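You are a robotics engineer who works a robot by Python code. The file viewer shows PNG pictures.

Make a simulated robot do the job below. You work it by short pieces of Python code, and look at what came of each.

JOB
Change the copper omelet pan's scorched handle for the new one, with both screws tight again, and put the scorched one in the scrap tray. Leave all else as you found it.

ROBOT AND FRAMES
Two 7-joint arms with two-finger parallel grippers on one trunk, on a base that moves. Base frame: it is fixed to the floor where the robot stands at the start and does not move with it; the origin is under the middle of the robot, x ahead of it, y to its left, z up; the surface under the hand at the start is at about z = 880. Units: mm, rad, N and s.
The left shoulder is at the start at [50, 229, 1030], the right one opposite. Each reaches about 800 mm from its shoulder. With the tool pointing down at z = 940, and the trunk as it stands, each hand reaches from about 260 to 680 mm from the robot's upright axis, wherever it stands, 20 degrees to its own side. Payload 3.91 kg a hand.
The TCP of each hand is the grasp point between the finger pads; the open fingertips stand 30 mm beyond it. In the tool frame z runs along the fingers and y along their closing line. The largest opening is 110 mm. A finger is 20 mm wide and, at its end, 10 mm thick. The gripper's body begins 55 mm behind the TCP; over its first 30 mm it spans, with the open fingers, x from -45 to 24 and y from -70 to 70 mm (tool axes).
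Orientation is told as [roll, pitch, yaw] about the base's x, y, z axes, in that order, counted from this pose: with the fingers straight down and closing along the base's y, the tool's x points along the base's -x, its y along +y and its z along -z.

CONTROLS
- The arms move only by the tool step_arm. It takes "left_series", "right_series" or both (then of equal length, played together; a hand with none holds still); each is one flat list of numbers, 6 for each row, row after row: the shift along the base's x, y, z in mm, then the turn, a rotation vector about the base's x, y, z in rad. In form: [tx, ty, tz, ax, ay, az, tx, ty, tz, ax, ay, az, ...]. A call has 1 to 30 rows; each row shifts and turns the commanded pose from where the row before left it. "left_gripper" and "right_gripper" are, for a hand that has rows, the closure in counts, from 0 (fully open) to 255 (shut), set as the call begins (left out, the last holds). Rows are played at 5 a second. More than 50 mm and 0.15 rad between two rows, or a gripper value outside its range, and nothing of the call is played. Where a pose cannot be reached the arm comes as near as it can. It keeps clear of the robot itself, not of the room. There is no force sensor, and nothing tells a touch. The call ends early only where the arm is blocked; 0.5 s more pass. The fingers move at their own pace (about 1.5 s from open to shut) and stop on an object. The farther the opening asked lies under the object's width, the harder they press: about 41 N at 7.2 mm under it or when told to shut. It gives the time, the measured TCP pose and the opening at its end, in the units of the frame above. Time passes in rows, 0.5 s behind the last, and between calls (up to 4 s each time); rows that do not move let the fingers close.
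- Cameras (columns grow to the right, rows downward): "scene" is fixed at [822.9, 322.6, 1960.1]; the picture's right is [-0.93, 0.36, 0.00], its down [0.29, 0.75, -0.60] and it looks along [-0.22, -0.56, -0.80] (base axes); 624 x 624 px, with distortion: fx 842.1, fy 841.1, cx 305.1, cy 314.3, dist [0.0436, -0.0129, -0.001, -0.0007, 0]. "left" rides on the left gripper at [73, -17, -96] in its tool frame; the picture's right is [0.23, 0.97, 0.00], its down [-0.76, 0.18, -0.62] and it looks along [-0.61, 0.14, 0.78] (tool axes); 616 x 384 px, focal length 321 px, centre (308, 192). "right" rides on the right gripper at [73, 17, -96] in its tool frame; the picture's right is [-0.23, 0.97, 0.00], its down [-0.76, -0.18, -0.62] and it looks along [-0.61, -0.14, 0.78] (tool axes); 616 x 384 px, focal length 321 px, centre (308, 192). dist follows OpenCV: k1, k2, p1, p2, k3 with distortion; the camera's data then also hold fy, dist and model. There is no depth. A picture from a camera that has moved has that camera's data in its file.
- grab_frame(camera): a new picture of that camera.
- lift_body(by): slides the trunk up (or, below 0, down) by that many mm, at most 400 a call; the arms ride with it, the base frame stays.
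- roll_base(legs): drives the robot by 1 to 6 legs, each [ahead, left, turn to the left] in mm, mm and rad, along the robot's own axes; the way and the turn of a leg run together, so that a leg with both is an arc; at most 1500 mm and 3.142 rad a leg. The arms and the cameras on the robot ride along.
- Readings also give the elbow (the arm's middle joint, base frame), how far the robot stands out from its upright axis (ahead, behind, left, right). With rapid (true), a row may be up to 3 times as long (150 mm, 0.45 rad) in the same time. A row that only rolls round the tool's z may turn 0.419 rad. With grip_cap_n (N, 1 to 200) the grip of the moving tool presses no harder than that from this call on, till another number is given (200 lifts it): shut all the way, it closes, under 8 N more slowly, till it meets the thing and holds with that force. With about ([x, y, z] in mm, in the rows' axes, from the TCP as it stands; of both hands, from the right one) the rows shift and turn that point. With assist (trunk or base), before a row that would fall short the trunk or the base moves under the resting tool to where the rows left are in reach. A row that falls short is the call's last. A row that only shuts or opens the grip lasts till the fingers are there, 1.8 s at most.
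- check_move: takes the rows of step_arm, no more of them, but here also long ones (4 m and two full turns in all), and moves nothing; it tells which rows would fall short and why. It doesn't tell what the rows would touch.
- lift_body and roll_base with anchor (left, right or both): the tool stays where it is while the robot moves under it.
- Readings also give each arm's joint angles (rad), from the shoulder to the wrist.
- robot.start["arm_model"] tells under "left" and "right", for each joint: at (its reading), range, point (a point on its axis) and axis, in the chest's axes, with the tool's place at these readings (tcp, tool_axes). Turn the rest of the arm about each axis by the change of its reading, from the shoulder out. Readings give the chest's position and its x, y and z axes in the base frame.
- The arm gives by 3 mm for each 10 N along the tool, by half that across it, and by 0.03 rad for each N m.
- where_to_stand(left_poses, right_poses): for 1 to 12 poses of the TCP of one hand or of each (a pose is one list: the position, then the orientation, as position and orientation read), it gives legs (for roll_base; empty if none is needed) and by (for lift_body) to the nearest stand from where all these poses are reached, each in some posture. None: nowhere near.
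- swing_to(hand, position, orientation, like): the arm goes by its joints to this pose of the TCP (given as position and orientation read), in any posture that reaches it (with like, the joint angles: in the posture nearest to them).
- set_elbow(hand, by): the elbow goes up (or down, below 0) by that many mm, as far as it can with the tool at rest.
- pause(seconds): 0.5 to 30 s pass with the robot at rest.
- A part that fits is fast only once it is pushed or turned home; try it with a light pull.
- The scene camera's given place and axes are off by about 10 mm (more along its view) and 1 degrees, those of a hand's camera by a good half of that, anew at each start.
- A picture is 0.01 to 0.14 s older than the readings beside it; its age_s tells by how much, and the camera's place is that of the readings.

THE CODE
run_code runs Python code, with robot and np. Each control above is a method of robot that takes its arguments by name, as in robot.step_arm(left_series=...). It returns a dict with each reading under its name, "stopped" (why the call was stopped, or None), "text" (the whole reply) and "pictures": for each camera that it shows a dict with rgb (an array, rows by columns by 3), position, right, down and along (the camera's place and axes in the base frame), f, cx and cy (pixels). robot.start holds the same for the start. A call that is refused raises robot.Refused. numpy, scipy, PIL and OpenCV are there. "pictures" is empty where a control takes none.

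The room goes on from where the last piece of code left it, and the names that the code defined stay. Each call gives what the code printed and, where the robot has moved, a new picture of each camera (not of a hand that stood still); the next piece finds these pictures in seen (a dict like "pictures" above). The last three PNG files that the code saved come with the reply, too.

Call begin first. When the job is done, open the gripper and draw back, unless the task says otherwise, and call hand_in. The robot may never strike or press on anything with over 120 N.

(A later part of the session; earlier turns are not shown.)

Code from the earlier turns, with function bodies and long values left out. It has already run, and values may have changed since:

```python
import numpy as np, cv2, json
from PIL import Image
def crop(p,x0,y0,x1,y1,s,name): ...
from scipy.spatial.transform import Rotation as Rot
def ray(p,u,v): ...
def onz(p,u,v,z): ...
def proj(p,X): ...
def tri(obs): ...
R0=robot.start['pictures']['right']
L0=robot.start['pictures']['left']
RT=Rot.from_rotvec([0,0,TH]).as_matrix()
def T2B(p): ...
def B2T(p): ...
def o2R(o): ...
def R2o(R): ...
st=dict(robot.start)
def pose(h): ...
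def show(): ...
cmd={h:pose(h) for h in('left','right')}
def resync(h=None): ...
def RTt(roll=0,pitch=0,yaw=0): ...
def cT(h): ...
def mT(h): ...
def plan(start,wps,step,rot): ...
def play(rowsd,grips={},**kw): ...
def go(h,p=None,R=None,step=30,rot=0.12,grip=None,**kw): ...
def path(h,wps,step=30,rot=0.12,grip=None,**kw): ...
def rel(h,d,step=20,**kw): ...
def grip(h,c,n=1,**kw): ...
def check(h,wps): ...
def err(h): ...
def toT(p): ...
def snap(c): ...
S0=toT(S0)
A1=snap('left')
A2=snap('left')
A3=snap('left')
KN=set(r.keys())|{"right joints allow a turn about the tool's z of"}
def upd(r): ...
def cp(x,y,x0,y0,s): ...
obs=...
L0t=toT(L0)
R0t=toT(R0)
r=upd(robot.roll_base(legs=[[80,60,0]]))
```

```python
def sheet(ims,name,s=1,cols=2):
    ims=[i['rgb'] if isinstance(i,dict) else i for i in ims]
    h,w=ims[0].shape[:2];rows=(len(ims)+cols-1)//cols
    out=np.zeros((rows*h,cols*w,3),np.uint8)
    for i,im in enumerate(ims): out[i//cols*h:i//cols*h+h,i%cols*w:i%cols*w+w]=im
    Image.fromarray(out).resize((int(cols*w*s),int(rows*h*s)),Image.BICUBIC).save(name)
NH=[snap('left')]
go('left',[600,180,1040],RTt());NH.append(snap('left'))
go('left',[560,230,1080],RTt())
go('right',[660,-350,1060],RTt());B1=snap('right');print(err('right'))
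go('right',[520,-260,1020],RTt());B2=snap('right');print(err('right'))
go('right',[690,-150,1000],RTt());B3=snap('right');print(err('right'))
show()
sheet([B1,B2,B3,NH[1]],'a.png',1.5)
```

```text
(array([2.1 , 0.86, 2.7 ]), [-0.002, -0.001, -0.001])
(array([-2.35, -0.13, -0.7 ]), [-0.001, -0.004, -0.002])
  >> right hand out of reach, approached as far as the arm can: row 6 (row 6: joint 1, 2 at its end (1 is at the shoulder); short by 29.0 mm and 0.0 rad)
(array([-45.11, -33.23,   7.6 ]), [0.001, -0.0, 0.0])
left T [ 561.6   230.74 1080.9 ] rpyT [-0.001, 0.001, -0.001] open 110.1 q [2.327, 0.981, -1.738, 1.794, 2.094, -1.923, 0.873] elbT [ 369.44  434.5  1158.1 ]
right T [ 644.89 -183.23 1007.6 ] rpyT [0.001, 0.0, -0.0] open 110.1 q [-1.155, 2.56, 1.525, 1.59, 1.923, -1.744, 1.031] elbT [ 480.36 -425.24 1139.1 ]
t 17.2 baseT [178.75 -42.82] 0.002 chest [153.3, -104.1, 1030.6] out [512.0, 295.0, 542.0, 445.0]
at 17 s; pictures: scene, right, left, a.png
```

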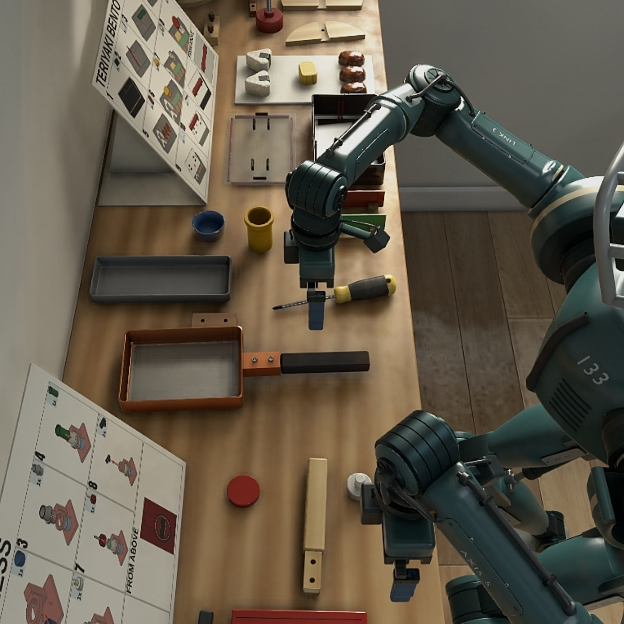

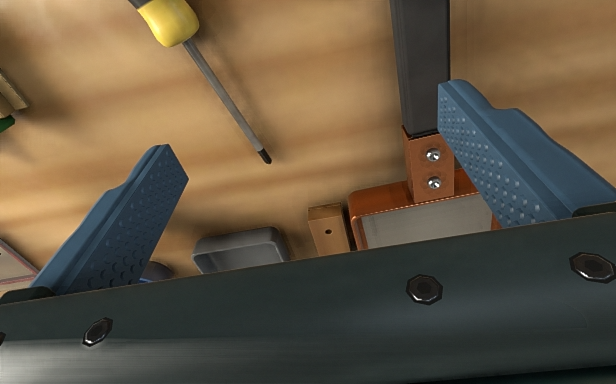

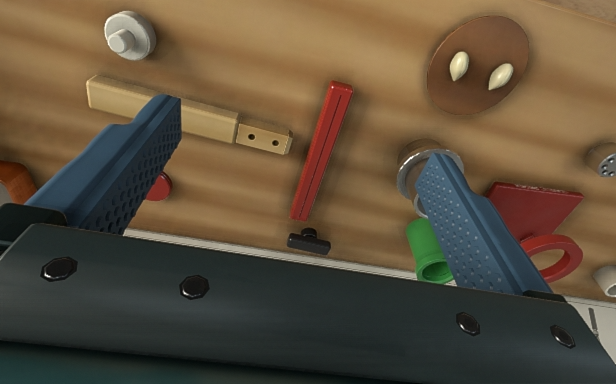

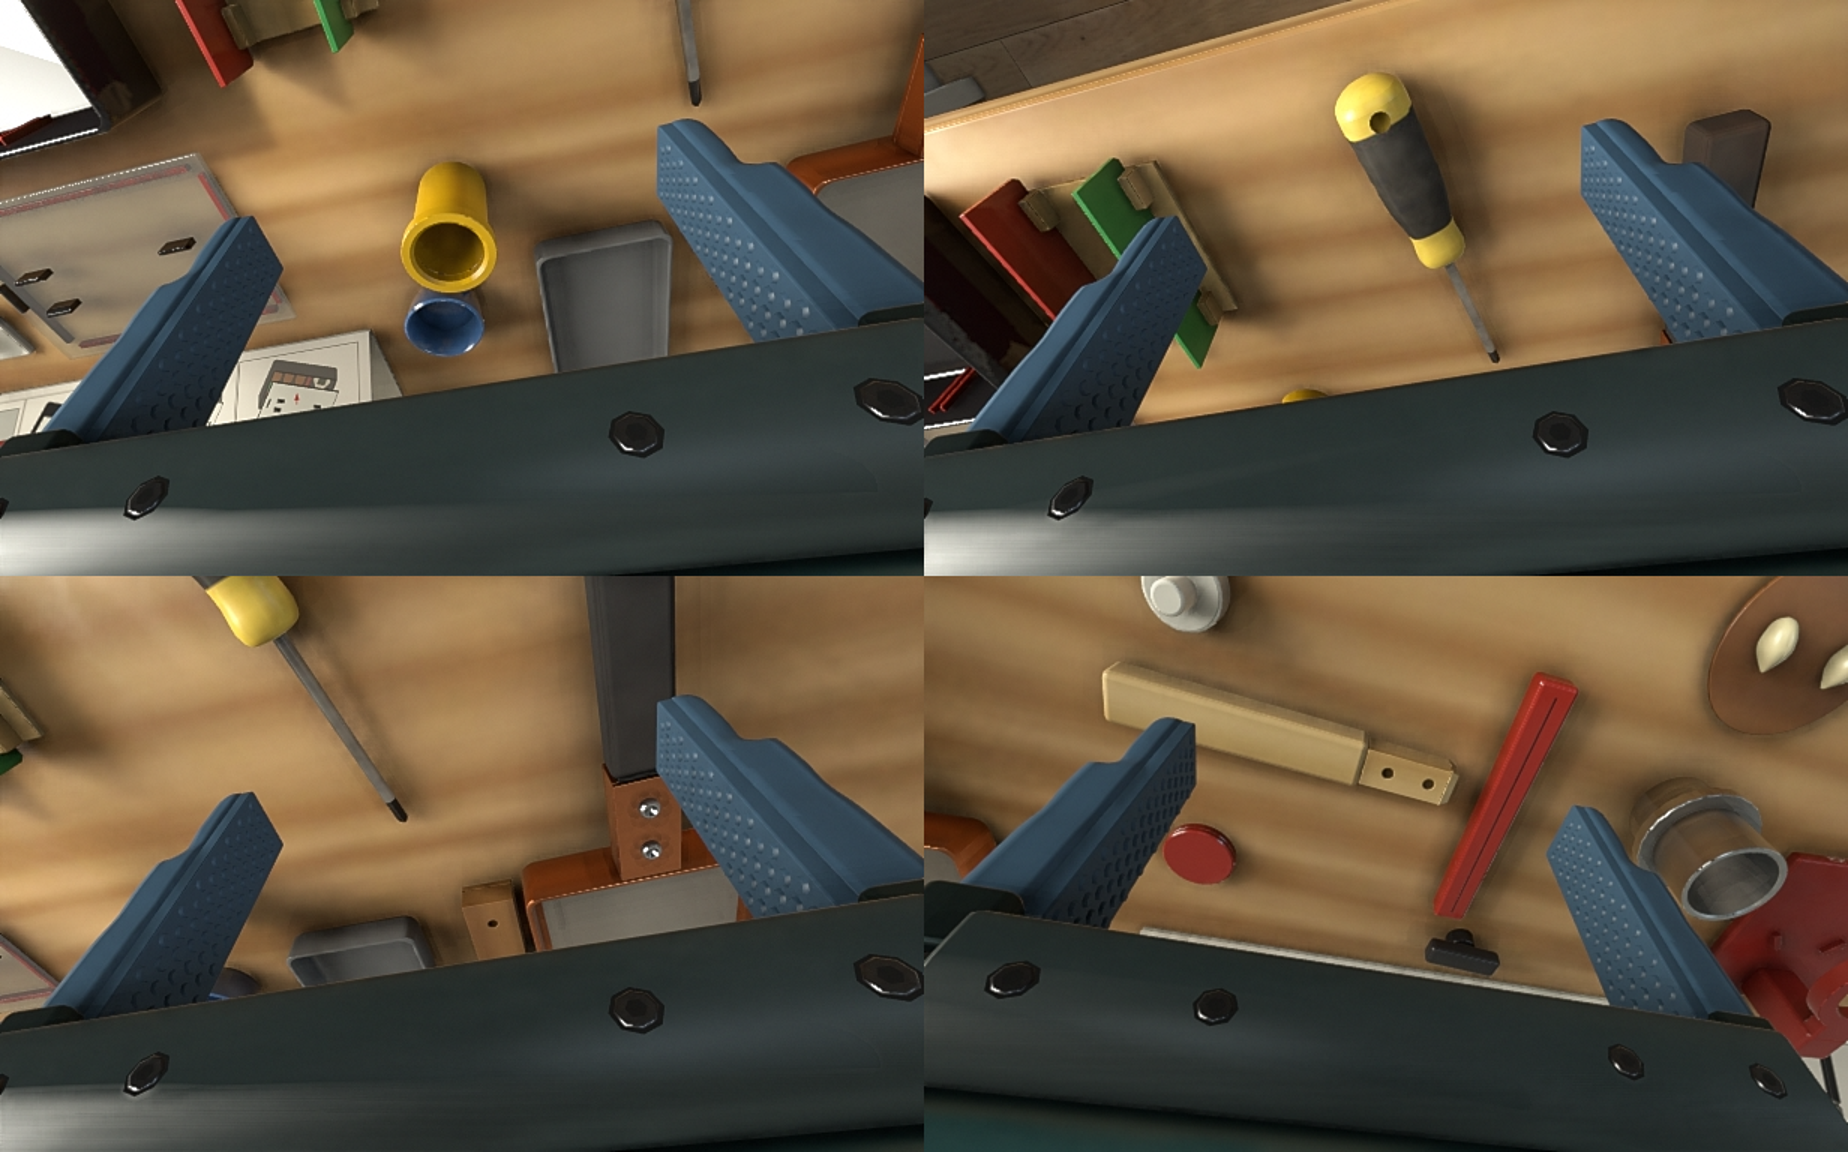

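```python
from scipy.optimize import least_squares
AM=robot.start['arm_model']
def fkc(h,q,full=False):
    m=AM[h];R=np.eye(3);t=np.zeros(3);pts=[]
    for i in range(7):
        a=np.array(m['axis'][i]);a/=np.linalg.norm(a);c=np.array(m['point'][i])
        pts.append(R@c+t)
        Ri=Rot.from_rotvec(a*(q[i]-m['at'][i])).as_matrix()
        t=R@(c-Ri@c)+t;R=R@Ri
    out=(R@np.array(m['tcp'])+t,R@np.array(m['tool_axes']).T)
    return out+(pts,) if full else out
def chestT(): return B2T(st['chest position']),RT.T@np.array(st['chest axes']).T
def fk(h,q,ch=None,full=False):
    c,C=ch or chestT();o=fkc(h,q,True)
    return (c+C@o[0],C@o[1],[c+C@x for x in o[2]]) if full else (c+C@o[0],C@o[1])
def ik(h,p,R,q0,ch=None,w=1.0):
    rg=np.array(AM[h]['range']);q0=np.clip(q0,rg[:,0]+.03,rg[:,1]-.03)
    def f(q):
        a,B=fk(h,q,ch);return np.r_[a-p,300*Rot.from_matrix(B@R.T).as_rotvec(),w*(q-q0)]
    s=least_squares(f,q0,bounds=(rg[:,0]+.02,rg[:,1]-.02));return s.x,np.linalg.norm(s.fun[:6])
for h in('left','right'):
    print(fk(h,st[h+'_joint angles'])[0],mT(h)[0])
resync()
c,C=chestT()
rng=np.random.default_rng(0)
def sols(h,p,R,ch=None,n=25):
    rg=np.array(AM[h]['range']);out=[]
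    for i in range(n):
        q,e=ik(h,np.array(p,float),R,rng.uniform(rg[:,0],rg[:,1]),ch,0.3)
        if e<1: out.append((min((q-rg[:,0]).min(),(rg[:,1]-q).min()),q))
    out.sort(key=lambda x:-x[0]);return out
for dz in(0,150):
  for p in([710,-109,1085],[815,-193,1065]):
    print(dz,p)
    for m,q in sols('right',p,RTt(),(c+[0,0,dz],C))[:5]: print('  ',round(m,2),q,fk('right',q,(c+[0,0,dz],C),True)[2][3])
```

```text
[ 561.98  230.62 1080.81] [ 561.6   230.74 1080.9 ]
[ 645.05 -182.94 1007.61] [ 644.89 -183.23 1007.6 ]
0 [710, -109, 1085]
   0.33 [ 2.33  0.06 -2.24  0.93  2.5  -1.65  0.64] [ 463.19 -276.17 1236.11]
   0.09 [ 2.03  0.16 -1.55  0.93 -1.25  1.91 -2.31] [ 507.08 -303.37 1168.09]
   0.09 [ 2.02  0.16 -1.53  0.93 -1.27  1.92 -2.31] [ 508.   -303.31 1166.25]
   0.02 [ 1.96  0.16 -1.39  0.93 -1.39  1.99 -2.29] [ 515.42 -301.32 1150.35]
   0.02 [ 1.96  0.16 -1.39  0.93  1.75 -1.99  0.85] [ 515.4  -301.32 1150.42]
0 [815, -193, 1065]
150 [710, -109, 1085]
   0.52 [ 1.96  0.27 -1.9   1.27  2.   -1.49  0.92] [ 513.52 -335.98 1291.09]
   0.42 [ 1.86  0.29 -1.73  1.27 -1.29  1.59 -2.19] [ 521.09 -342.64 1264.07]
   0.14 [ 2.25  0.08 -2.43  1.27 -0.62  1.22 -2.45] [ 481.47 -283.42 1363.01]
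   0.02 [ 1.47  0.23 -1.07  1.27  1.31 -1.99  0.96] [ 535.71 -324.38 1158.33]
   0.02 [ 1.47  0.23 -1.07  1.27  1.31 -1.99  0.96] [ 535.71 -324.38 1158.33]
150 [815, -193, 1065]
   0.4 [ 1.78  0.15 -1.86  0.6   1.89 -1.6   0.42] [ 534.15 -299.09 1239.23]
   0.29 [ 1.77  0.15 -1.82  0.6  -1.29  1.61 -2.71] [ 534.6  -299.88 1236.47]
   0.24 [ 1.86  0.11 -2.16  0.6  -0.95  1.52 -2.76] [ 530.47 -290.07 1258.46]
   0.21 [ 1.9   0.08 -2.32  0.6  -0.79  1.48 -2.79] [ 528.38 -282.93 1267.3 ]
   0.19 [ 1.91  0.07 -2.37  0.6  -0.74  1.47 -2.8 ] [ 527.69 -280.3  1269.92]
at 17 s; pictures: none, as the robot has not moved
```

```python
go('right',[560,-280,1060],RTt())
r=upd(robot.lift_body(by=130));resync();show()
def swing(h,p,R,like):
    r=upd(robot.swing_to(hand=h,position=[float(x) for x in T2B(p)],orientation=[float(x) for x in R2o(RT@R)],like=[float(x) for x in like]));resync(h);return r
q,e=ik('right',np.array([600,-280,1150.]),RTt(),np.array([1.96,0.4,-1.8,1.4,2,-1.6,0.9]));print(q,e)
swing('right',[600,-280,1150],RTt(),q);show()
```

```text
left T [ 561.19  230.69 1210.2 ] rpyT [-0.001, 0.001, -0.001] open 110.1 q [2.334, 0.976, -1.745, 1.789, 2.098, -1.923, 0.871] elbT [ 366.21  432.31 1287.7 ]
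right T [ 559.06 -278.38 1188.9 ] rpyT [0.001, 0.0, -0.0] open 110.1 q [-0.712, 2.244, 1.227, 1.861, 2.164, -1.759, 0.927] elbT [ 367.92 -502.54 1314.2 ]
t 20.7 baseT [178.75 -42.82] 0.002 chest [152.7, -103.7, 1159.2] out [430.0, 295.0, 541.0, 529.0]
[ 2.17  0.89 -1.76  1.79  2.   -1.76  0.91] 0.0034940056921759534
left T [ 560.84  230.77 1210.6 ] rpyT [-0.001, 0.001, -0.001] open 110.1 q [2.316, 0.981, -1.73, 1.796, 2.091, -1.925, 0.876] elbT [ 371.    432.63 1286.9 ]
right T [ 600.44 -279.54 1150.3 ] rpyT [0.002, 0.0, 0.002] open 110.1 q [2.093, 0.895, -1.667, 1.794, 1.963, -1.799, 0.927] elbT [ 410.13 -502.53 1265.2 ]
t 26.5 baseT [178.75 -42.82] 0.002 chest [152.6, -103.4, 1162.1] out [469.0, 295.0, 541.0, 523.0]
at 26 s; pictures: scene, right, left
```

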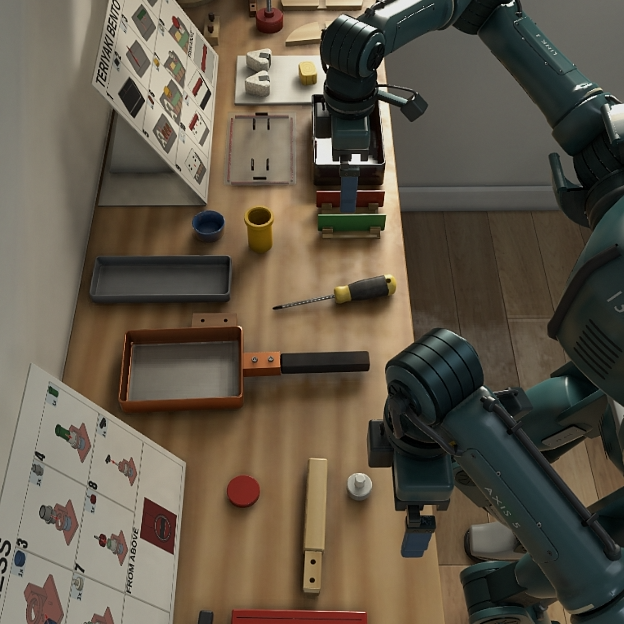

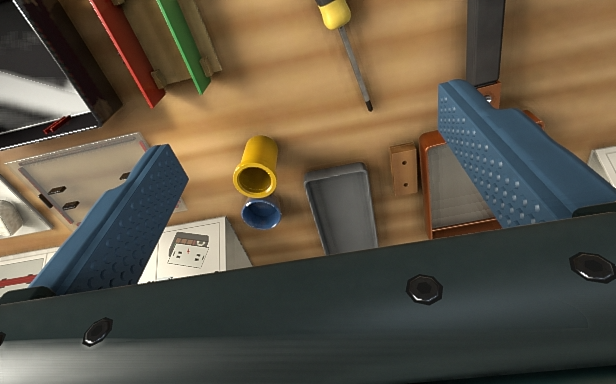

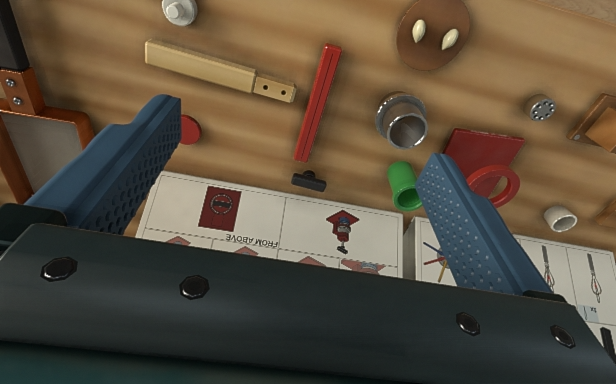

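```python
_play=play
def play(rowsd,grips={},**kw):
    r=_play(rowsd,grips,**kw)
    if 'out of reach' in r['text'] or 'short' in r['text']:
        for h in rowsd: resync(h)
    return r
def look(h,target,off,R,**kw):
    p=np.array(target,float)-R@np.array(off,float)
    go(h,p,R,rot=0.14,**kw);robot.pause(seconds=0.5);upd(robot.pause(seconds=0.5));return snap(h)
CR=[]
tg=[745,-140,912]
for yaw,pit,off in [(0,0,(-35,0,110)),(0.8,0,(-20,0,100)),(1.57,0,(-10,0,100)),(2.3,0,(-10,0,110)),(-0.7,0,(-30,0,110)),(0.3,0.0,(-70,0,200))]:
    CR.append(look('right',tg,off,RTt(0,pit,yaw)));print(err('right'),st['right_joint angles'])
sheet(CR,'a.png',1.5)
```

```text
(array([-0.22,  1.47, -2.8 ]), [0.004, 0.001, 0.001]) [1.806, 0.384, -1.78, 1.356, 1.812, -1.499, 0.939]
(array([-1.22, -1.08, -1.1 ]), [-0.0021, 0.0007, -0.003]) [1.745, 0.386, -1.73, 1.265, 1.752, -1.534, 0.066]
(array([-0.19, -0.32,  0.4 ]), [-0.001, -0.001, 0.001]) [1.719, 0.34, -1.702, 1.175, 1.73, -1.55, -0.745]
(array([-0.42, -0.11, -0.8 ]), [0.0007, -0.0007, -0.003]) [1.724, 0.314, -1.669, 1.115, 1.724, -1.59, -1.503]
(array([ 0.89, -0.91,  0.8 ]), [-0.0036, 0.0004, -0.002]) [1.812, 0.304, -1.806, 1.255, 1.838, -1.496, 1.614]
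(array([ 0.81, -0.07, -1.1 ]), [0.001, 0.0035, -0.004]) [1.937, 0.475, -1.665, 1.447, 1.887, -1.688, 0.681]
at 46 s; pictures: scene, right, a.png
```

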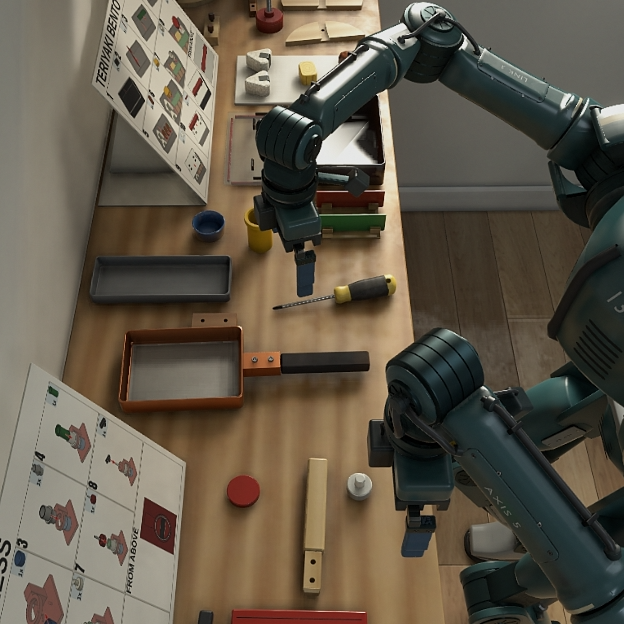

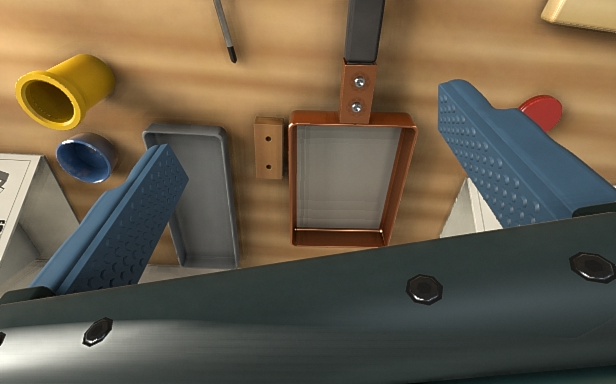

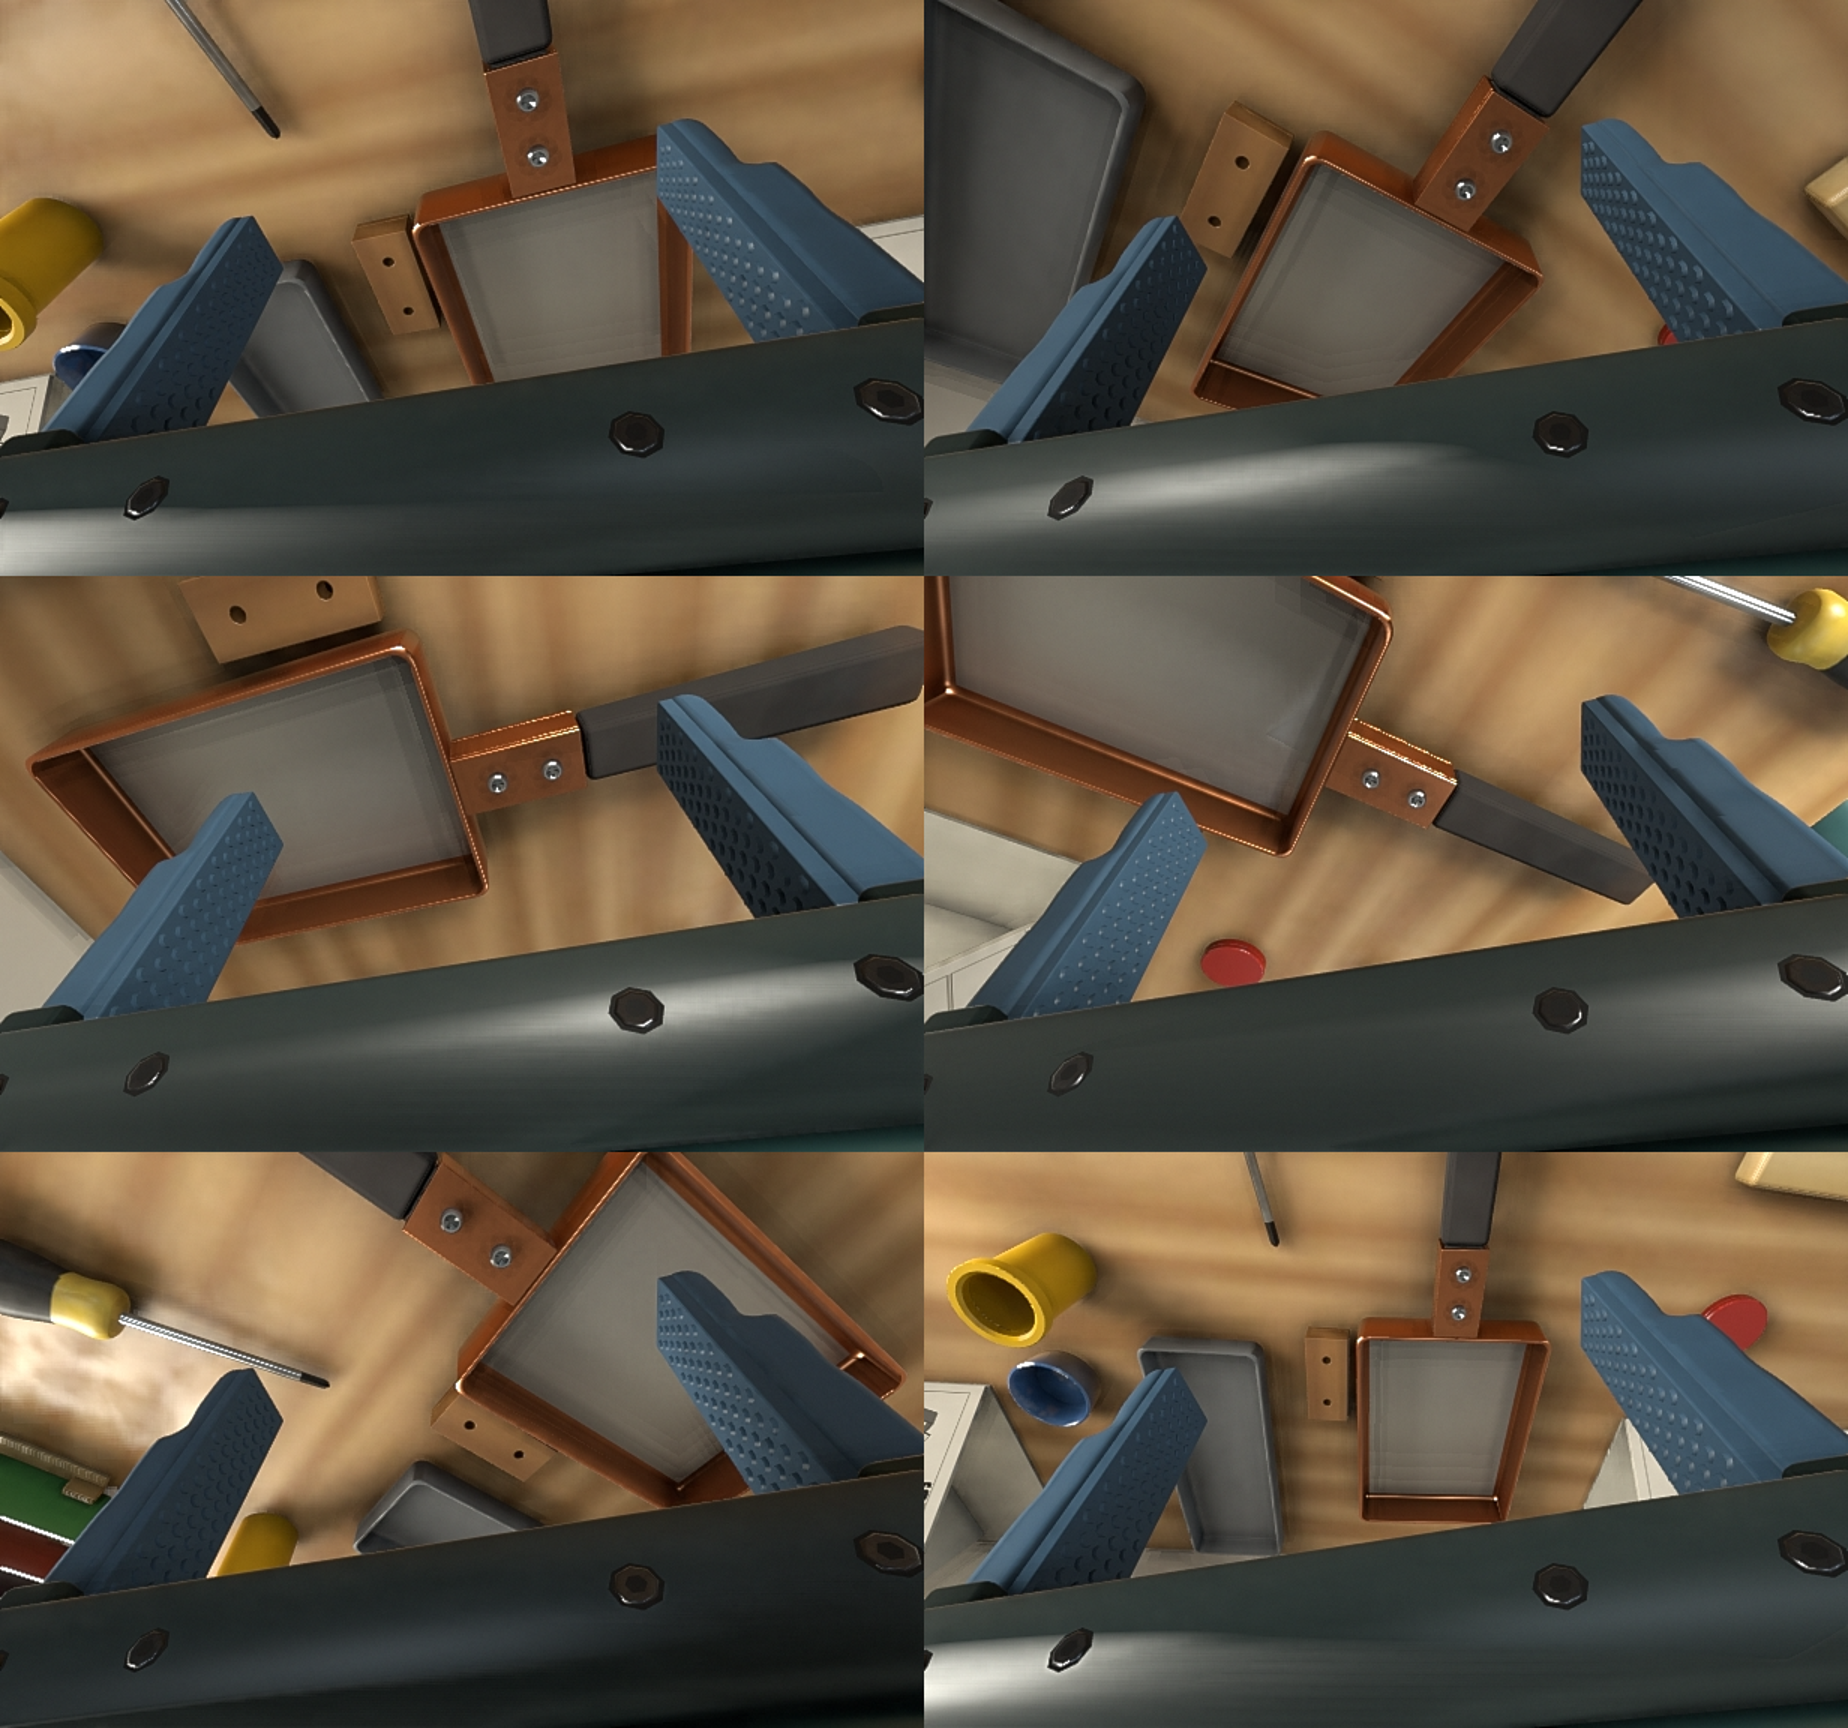

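```python
go('right',[560,-380,1100],RTt())
CL=[]
go('left',[640,0,1080],RTt())
tg=[740,-135,912]
for yaw,pit,off in [(0,0,(-50,0,110)),(-0.8,0,(-30,0,100)),(-1.57,0,(-30,0,100)),(-2.3,0,(-30,0,110)),(0.6,0,(-50,0,110)),(-0.3,0.0,(-80,0,200))]:
    CL.append(look('left',tg,off,RTt(0,pit,yaw)));print(err('left'),st['left_joint angles'])
sheet(CL,'a.png',1.5)
```

```text
(array([-2.26, -2.34,  1.6 ]), [-0.001, 0.001, -0.001]) [1.819, -0.173, -1.82, 0.929, 1.943, -1.492, 1.056]
(array([ 0.15, -1.16, -0.3 ]), [-0.0022, -0.0049, 0.005]) [1.747, -0.155, -1.775, 0.822, 1.854, -1.518, 0.157]
(array([-0.21, -2.54, -0.1 ]), [-0.006, -0.006, 0.001]) [1.717, -0.187, -1.737, 0.686, 1.81, -1.553, -0.707]
(array([-0.43, -1.76, -0.4 ]), [-0.0055, -0.0032, 0.004]) [1.695, -0.396, -1.726, 0.237, 1.798, -1.627, -1.665]
(array([ 0.2, -1.2,  0.7]), [0.005, -0.0002, 0.001]) [1.7, -0.309, -1.578, 0.675, 1.679, -1.644, 1.587]
(array([0.94, 0.42, 0.5 ]), [-0.0015, -0.0016, 0.004]) [1.812, -0.052, -1.449, 1.082, 1.731, -1.777, 0.869]
at 70 s; pictures: scene, right, left, a.png
```

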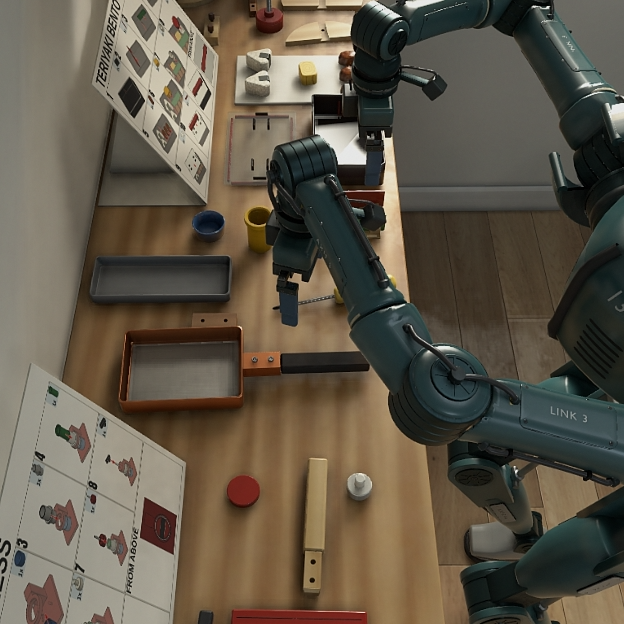

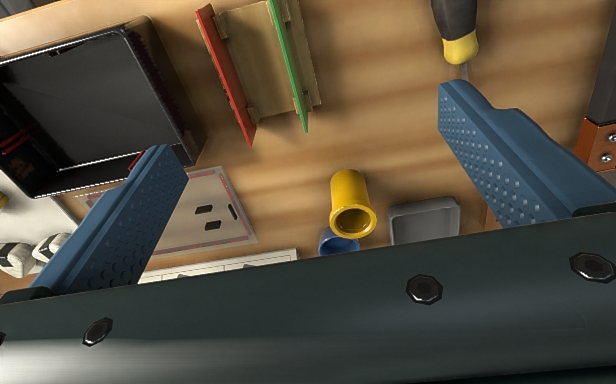

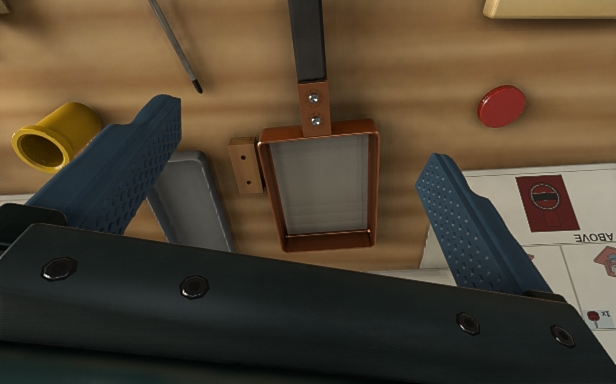

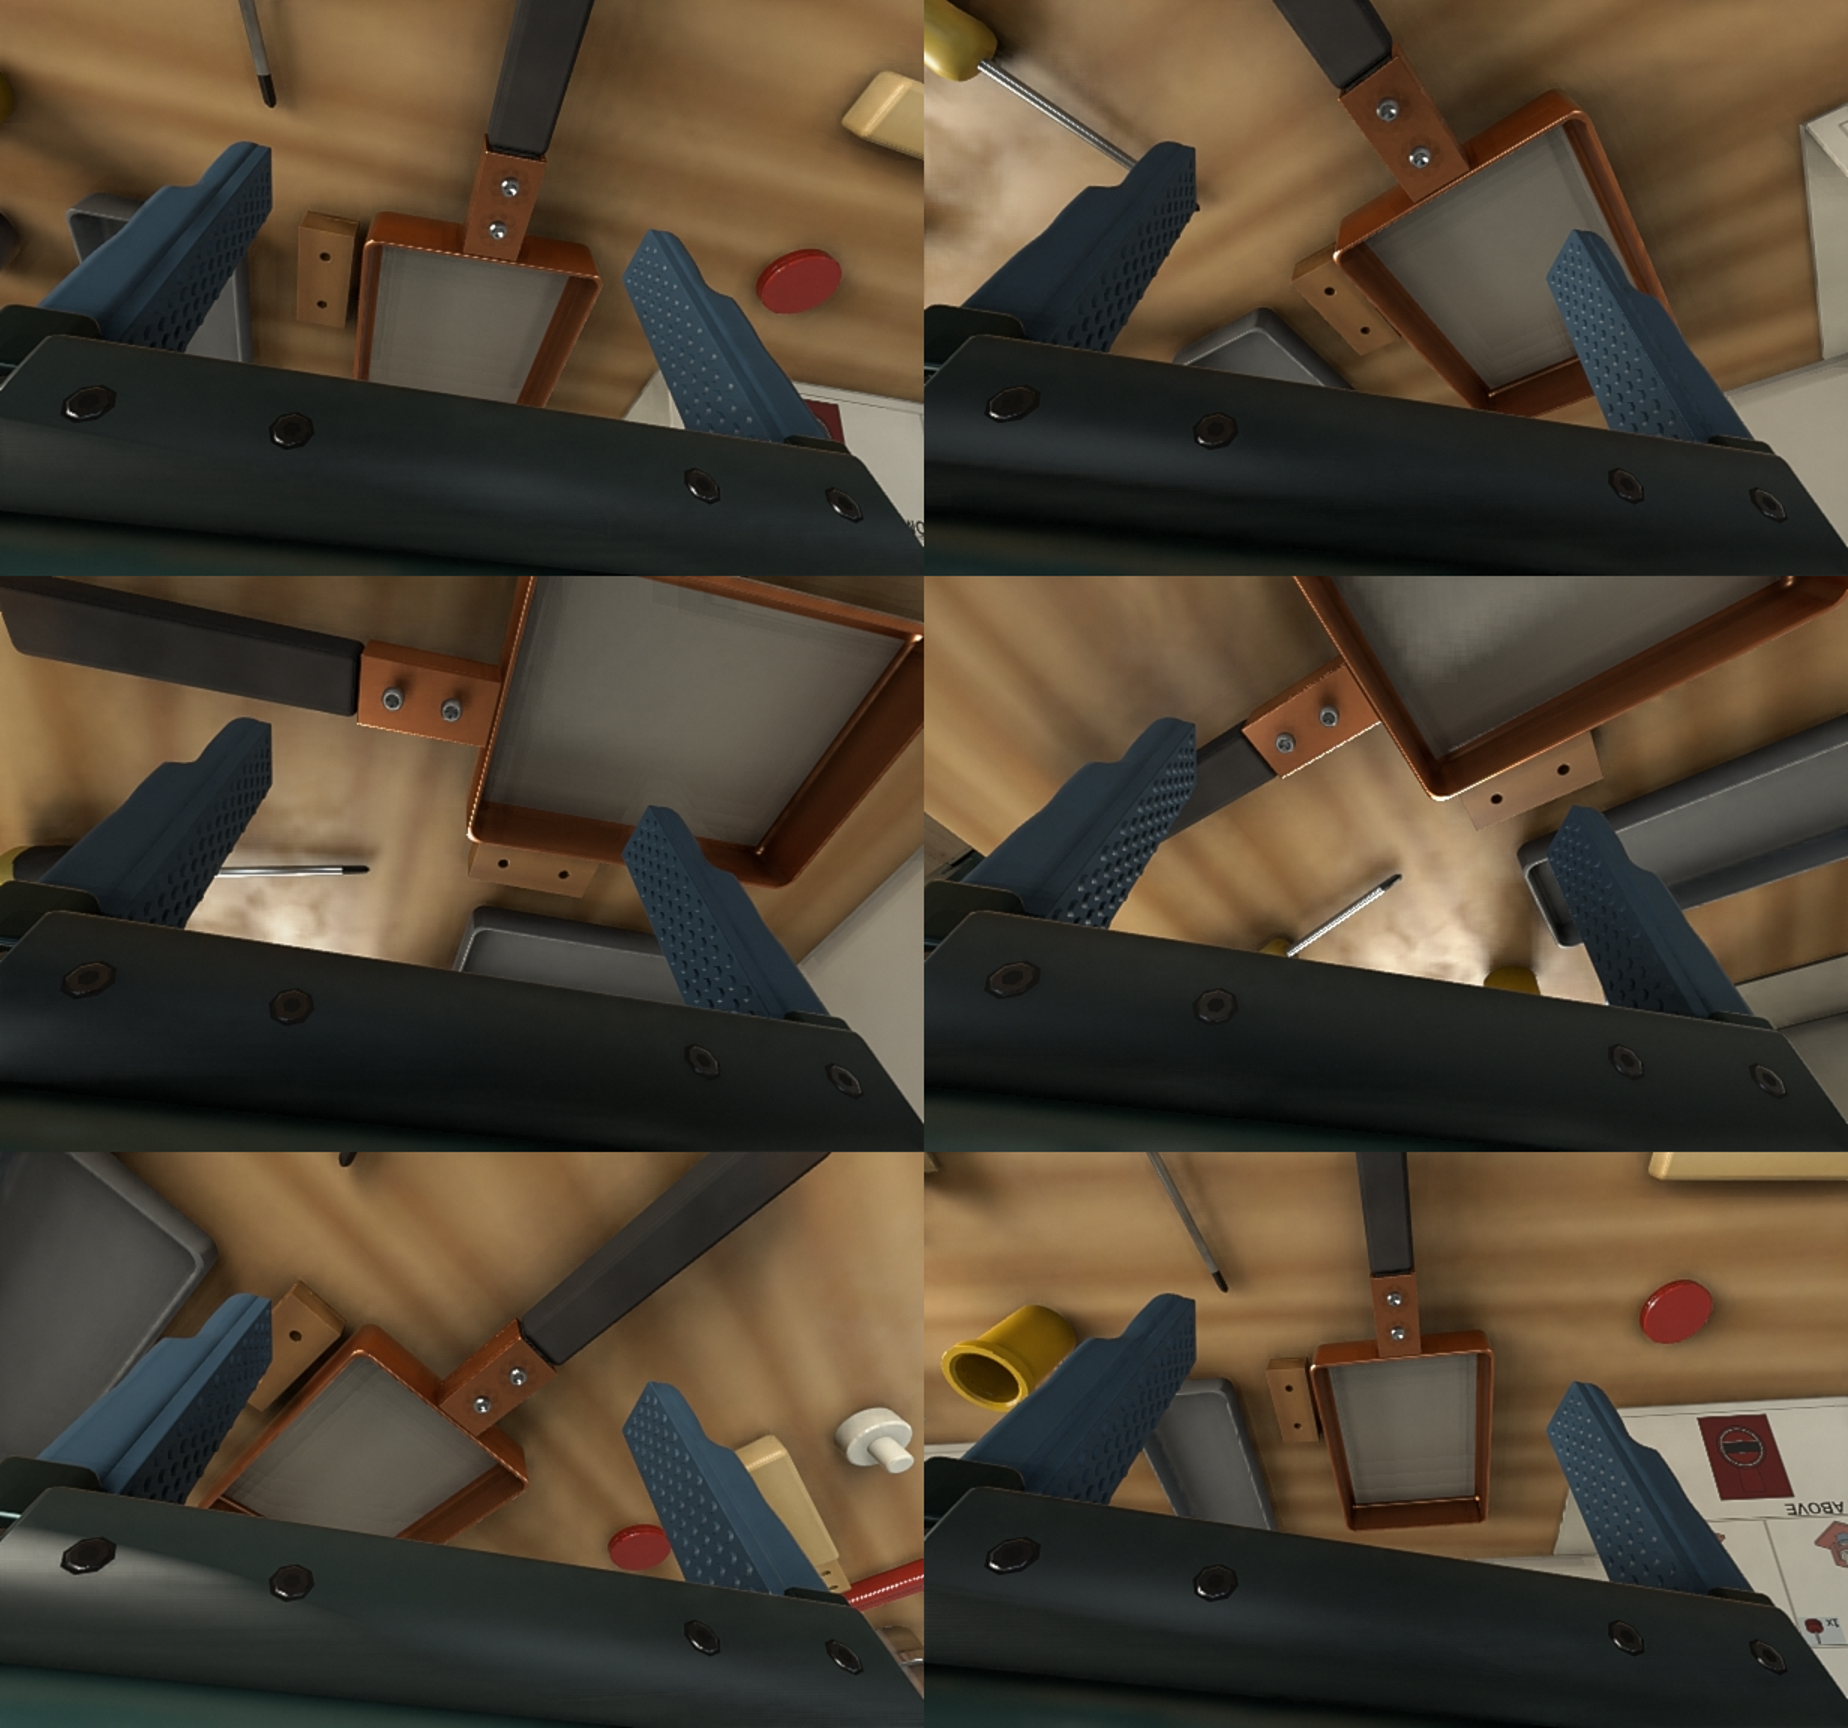

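```python
def blob(p,u,v,kind,rad):
    im=p['rgb'].astype(float);H,W=im.shape[:2]
    for it in range(3):
        yy,xx=np.mgrid[0:H,0:W];m=(xx-u)**2+(yy-v)**2<=rad**2
        ring=((xx-u)**2+(yy-v)**2<=(rad+1.5)**2)&~m
        if kind=='hole':
            g=im.sum(2);bg=np.median(g[ring]);w=np.clip((bg-g)/(bg-np.percentile(g[m],3))*1.5-0.25,0,1)
        else:
            g=(im[...,0]-im[...,2])/(im[...,0]+im[...,2]+10);bg=np.median(g[ring]);w=np.clip((bg-g)/bg*1.5-0.25,0,1)
        w=w*m;u,v=(w*xx).sum()/w.sum(),(w*yy).sum()/w.sum()
    return u,v,np.sqrt(w.sum()/np.pi)
raw={'right':[[(527,100),(537,156),(388,261),(407,311)],[(1501,142),(1465,190),(1241,162),(1214,220)],[(552,771),(497,783),(324,590),(237,614)],[(1417,799),(1371,779),None,None],[(451,1220),(501,1256),(469,1425),(518,1454)],[(1463,1275),(1459,1313),(1326,1360),(1326,1402)]],
'left':[[(510,186),(498,230),(324,257),(321,304)],[(1387,110),(1419,157),(1329,291),(1364,330)],[(392,698),(451,709),(503,863),(563,874)],[(1285,742),(1328,716),(1496,799),(1563,769)],[(517,1376),(482,1404),(295,1335),None],[(1395,1298),(1398,1333),(1289,1388),(1297,1425)]]}
OB=[];VW=[]
for h,V in(('right',CR),('left',CL)):
    for i,pts in enumerate(raw[h]):
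        VW.append((h,V[i]))
        for j,pt in enumerate(pts):
            if pt is None: continue
            u=(pt[0]-924*(i%2))/1.5-0.5;v=(pt[1]-576*(i//2))/1.5-0.5
            u,v,r_=blob(V[i],u,v,'screw' if j<2 else 'hole',(11 if j<2 else 7)*(0.8 if i==5 else 1))
            OB.append((len(VW)-1,j,u,v))
def adj(p,d):
    C=np.c_[p['right'],p['down'],p['along']];U,_,Vt=np.linalg.svd(C);C=U@Vt
    q=dict(p);q['position']=p['position']+C@d[:3];C2=C@Rot.from_rotvec(d[3:6]).as_matrix()
    q['right'],q['down'],q['along']=C2.T;return q
X0=np.array([[707.7,-109.6,919.5],[732,-108.7,919],[782,-193,899],[818,-193,899]])
def res(x):
    d={'right':x[:6],'left':x[6:12]};X=x[12:24].reshape(4,3);n=x[24:].reshape(-1,6);o=[]
    cs=[adj(adj(p,d[h]),n[i]) for i,(h,p) in enumerate(VW)]
    for i,j,u,v in OB: o+=list((proj(cs[i],X[j])-[u,v])/0.3)
    return np.r_[o,x[0:3]/4,x[3:6]/.008,x[6:9]/4,x[9:12]/.008,(n/[.3,.3,.3,.001,.001,.001]).ravel()]
x0=np.r_[np.zeros(12),X0.ravel(),np.zeros(6*len(VW))]
print('before',np.sqrt(np.mean((res(x0)[:2*len(OB)]*.3)**2)))
s=least_squares(res,x0,x_scale='jac');x=s.x
print('after',np.sqrt(np.mean((res(x)[:2*len(OB)]*.3)**2)),s.cost)
sd=np.sqrt(np.diag(np.linalg.inv(s.jac.T@s.jac)))
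print(x[:3],x[3:6]*1000,x[6:9],x[9:12]*1000);print(sd[:3],sd[3:6]*1000);print(x[12:24].reshape(4,3),sd[12:24]);print(x[24:].reshape(-1,6)*[1,1,1,1e3,1e3,1e3])
CAL={'right':x[:6].copy(),'left':x[6:12].copy()};PTS=x[12:24].reshape(4,3).copy()
```

```text
before 6.2845605264986535
after 0.1478909829775379 48.99866176721716
[3.2  6.17 8.65] [ 2.29  1.98 -0.42] [-0.95  2.34 -0.35] [ 0.97  5.49 -5.87]
[0.67 1.91 2.26] [2.56 3.36 4.34]
[[ 710.78 -109.08  917.74]
 [ 734.71 -108.01  917.69]
 [ 783.45 -192.83  900.39]
 [ 819.23 -192.64  900.35]] [0.27 0.25 3.13 0.21 0.25 3.14 0.48 0.46 3.21 0.7  0.56 3.23]
[[ 0.93 -0.11  0.01  0.58  2.07  0.85]
 [-0.08 -0.48 -0.04  1.11 -0.18 -0.08]
 [-0.1   0.11 -0.08 -0.18 -0.29 -0.04]
 [-0.87  0.14  0.03 -0.36 -2.19 -0.38]
 [ 0.01  0.31  0.18 -0.71 -0.03  0.04]
 [ 0.13  0.06 -0.05 -0.42  0.65 -0.4 ]
 [ 0.03 -0.43  0.09  1.14  0.39 -0.07]
 [-0.2  -0.67 -0.13  1.79 -0.46 -0.02]
 [ 0.16  0.87  0.07 -2.21  0.87 -0.32]
 [ 0.05  0.21  0.23 -0.75 -0.22  0.5 ]
 [ 0.13  0.01 -0.25  0.1   0.17 -0.04]
 [-0.18  0.01 -0.01 -0.05 -0.66 -0.15]]
at 70 s; pictures: none, as the robot has not moved
```

```python
def zoom(p,u,v,r,s,marks=(),grid=True):
    im=p['rgb'] if isinstance(p,dict) else p
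    x0,y0=int(round(u-r)),int(round(v-r))
    z=np.array(Image.fromarray(im).crop((x0,y0,x0+2*r,y0+2*r)).resize((2*r*s,2*r*s),Image.BICUBIC))
    if grid:
        stp=10 if r<=45 else 20
        for k in range((x0//stp+1)*stp,x0+2*r,stp):
            X=int((k-x0+.5)*s);cv2.line(z,(X,0),(X,8),(0,255,255),1);cv2.putText(z,str(k),(X-12,20),0,0.4,(0,255,255),1)
        for k in range((y0//stp+1)*stp,y0+2*r,stp):
            Y=int((k-y0+.5)*s);cv2.line(z,(0,Y),(8,Y),(0,255,255),1);cv2.putText(z,str(k),(10,Y+4),0,0.4,(0,255,255),1)
    for m in marks:
        cv2.drawMarker(z,(int((m[0]-x0+.5)*s),int((m[1]-y0+.5)*s)),(0,255,0) if len(m)<3 else m[2],cv2.MARKER_CROSS,10,1)
    return z
def intool(p):
    t,R=p['tool'];q=dict(p);q['position']=R.T@(p['position']-t)
    for k in('right','down','along'): q[k]=R.T@p[k]
    return q
zs=[]
for h,V,cs in(('right',B2,[(175,160),(442,105)]),('left',A3,[(178,120),(428,170)])):
    c=intool(adj(V,CAL[h]));print(h,c['position'],c['along'],c['right'])
    mk=[proj(c,[a,b,30]) for a in(-10,10) for b in(-55,55)];print(np.array(mk))
    for u,v in cs: zs.append(zoom(V,u,v,40,8,mk))
sheet(zs,'a.png')
```

```text
right [ 60.76  16.55 -93.05] [-0.6  -0.14  0.78] [-0.22  0.97  0.  ]
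[[192.16 171.32]
 [436.17 122.85]
 [171.5  133.65]
 [437.09  75.64]]
left [ 69.63 -16.03 -97.52] [-0.6   0.15  0.78] [0.24 0.97 0.  ]
[[180.2  133.17]
 [410.11 180.5 ]
 [179.97  90.15]
 [428.93 146.13]]
at 70 s; pictures: a.png
```

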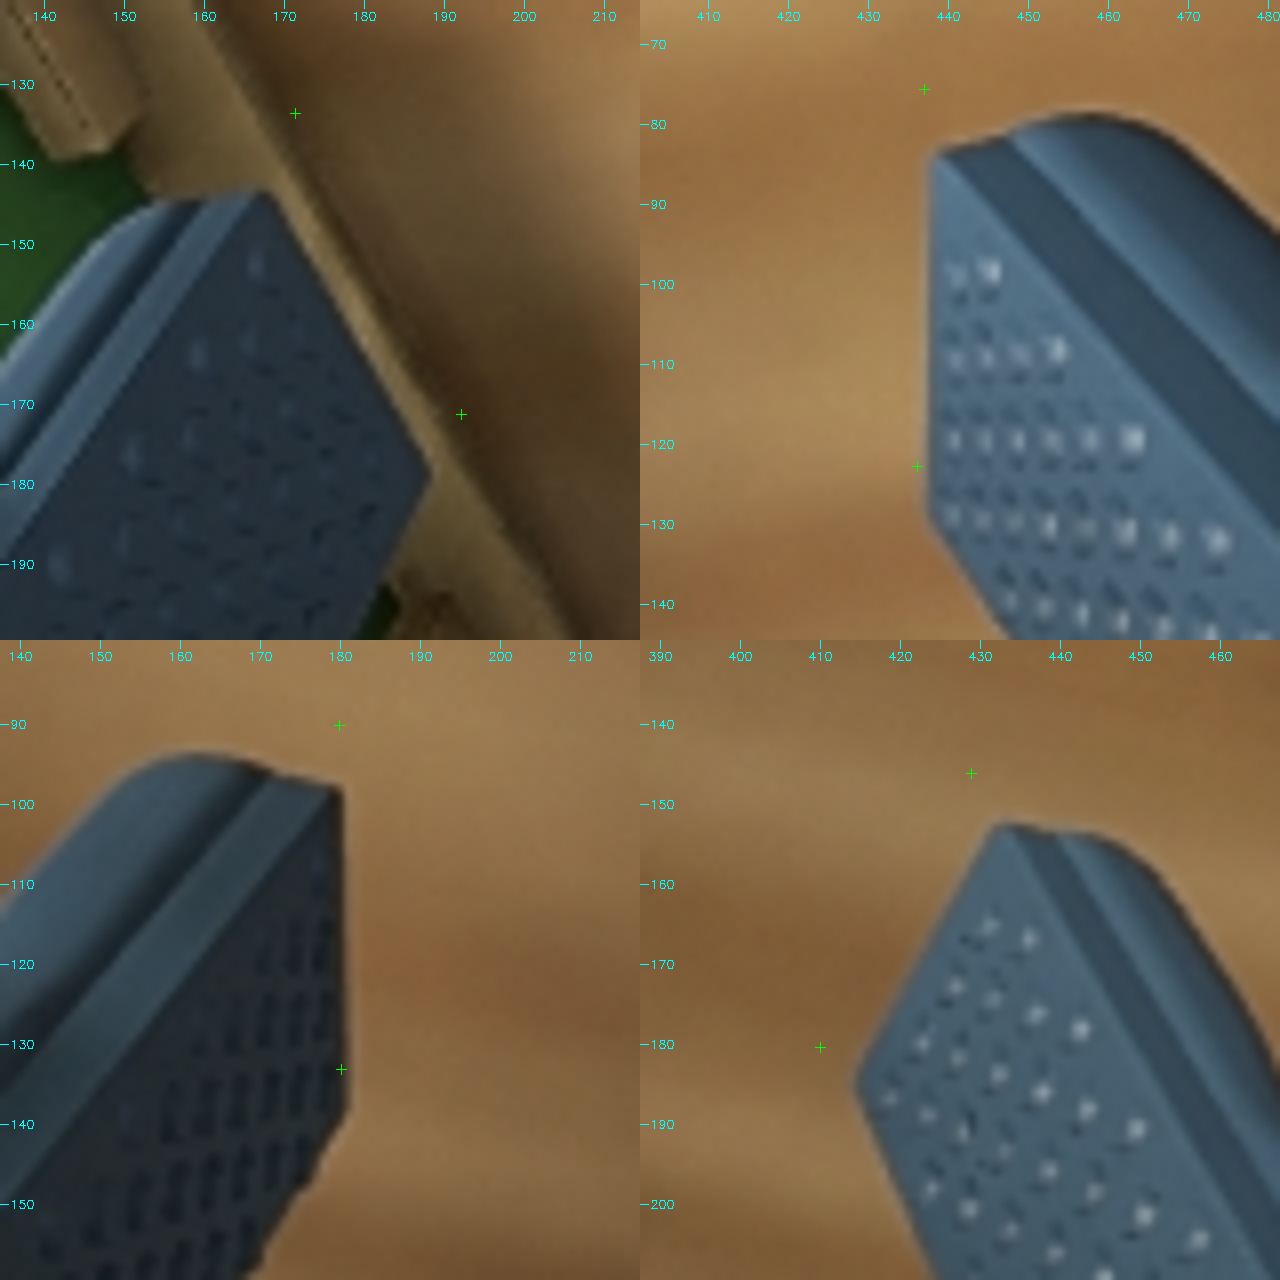

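```python
FT={'right':(B2,[((-1,-55),(188.5,178.5)),((-1,55),(437.4,129.3)),((1,-55),(168,142.9)),((1,55),(437.8,83.3))]),
    'left':(A3,[((-1,-55),(181.2,138.8)),((-1,55),(414.2,185.2)),((1,-55),(180.3,97.7)),((1,55),(432,152.2))])}
def res2(x):
    o=[];w,zt=x[-2:]
    for h,d in(('right',x[:6]),('left',x[6:12])):
        c=intool(adj(FT[h][0],d))
        for (a,b),uv in FT[h][1]: o+=list((proj(c,[a*w,b,zt])-uv)/0.7)
    y=res(x[:-2]);n=2*len(OB);y[n:n+3]*=0.5
    return np.r_[y,o,(w-10)/1,(zt-30)/0.3]
s=least_squares(res2,np.r_[x,10,30],x_scale='jac');x2=s.x
print(s.cost,x2[-2:],s.fun[-18:-2]*.7)
print(x2[:3],x2[3:6]*1000,x2[6:9],x2[9:12]*1000);print(x2[12:24].reshape(4,3))
CAL={'right':x2[:6].copy(),'left':x2[6:12].copy()};PTS=x2[12:24].reshape(4,3).copy()
_snap=snap
def snap(c):
    q=_snap(c);return adj(q,CAL[c]) if c in CAL else q
CRc=[adj(p,CAL['right']) for p in CR];CLc=[adj(p,CAL['left']) for p in CL]
B1c,B2c,B3c=[adj(p,CAL['right']) for p in(B1,B2,B3)]
for h,V in(('right',CRc[0]),('left',CLc[0])):
    c=intool(V);print(h,c['position'],c['along'])
def sh(pt,i): return ((pt[0]-924*(i%2))/1.5-0.5,(pt[1]-576*(i//2))/1.5-0.5)
def T3(V,l): return tri([(V[i],*sh(pt,i)) for i,pt in l])
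print('sd tip',T3(CRc,[(0,(279,137)),(4,(329,1385)),(5,(1276,1246))]))
print('sd tipL',T3(CLc,[(0,(271,107)),(2,(369,870)),(3,(1401,876)),(5,(1225,1291))]))
print('collar',T3(CRc,[(3,(1793,618)),(4,(122,1321))]))
sheet([zoom(CRc[0],352,85,45,8),zoom(CRc[2],345,125,45,8),zoom(CLc[2],282,85,45,8),zoom(CLc[3],255,100,45,8)],'a.png')
```

```text
62.469626848395094 [ 9.56 29.99] [ 0.29 -0.44  0.17 -0.25  0.26 -0.77  0.62  0.26 -1.29  0.02 -0.89  0.21 -0.69 -0.16 -0.34  0.3 ]
[ 4.51  2.22 11.22] [-0.44 -3.49  0.23] [-2.06 -0.52  1.66] [ 1.92  7.56 -1.72]
[[ 710.47 -108.84  912.03]
 [ 734.61 -107.83  912.  ]
 [ 783.57 -193.57  894.55]
 [ 819.75 -193.51  894.51]]
right [ 64.64  17.66 -88.49] [-0.61 -0.15  0.78]
left [ 71.94 -18.88 -95.39] [-0.61  0.15  0.78]
sd tip (array([ 710.14, -226.48,  880.81]), array([0.92, 0.86, 0.23]))
sd tipL (array([ 710.06, -226.14,  881.27]), array([1.63, 1.3 , 0.03, 0.36]))
collar (array([ 608.67, -249.14,  888.48]), array([1.34, 1.34]))
at 70 s; pictures: a.png
```

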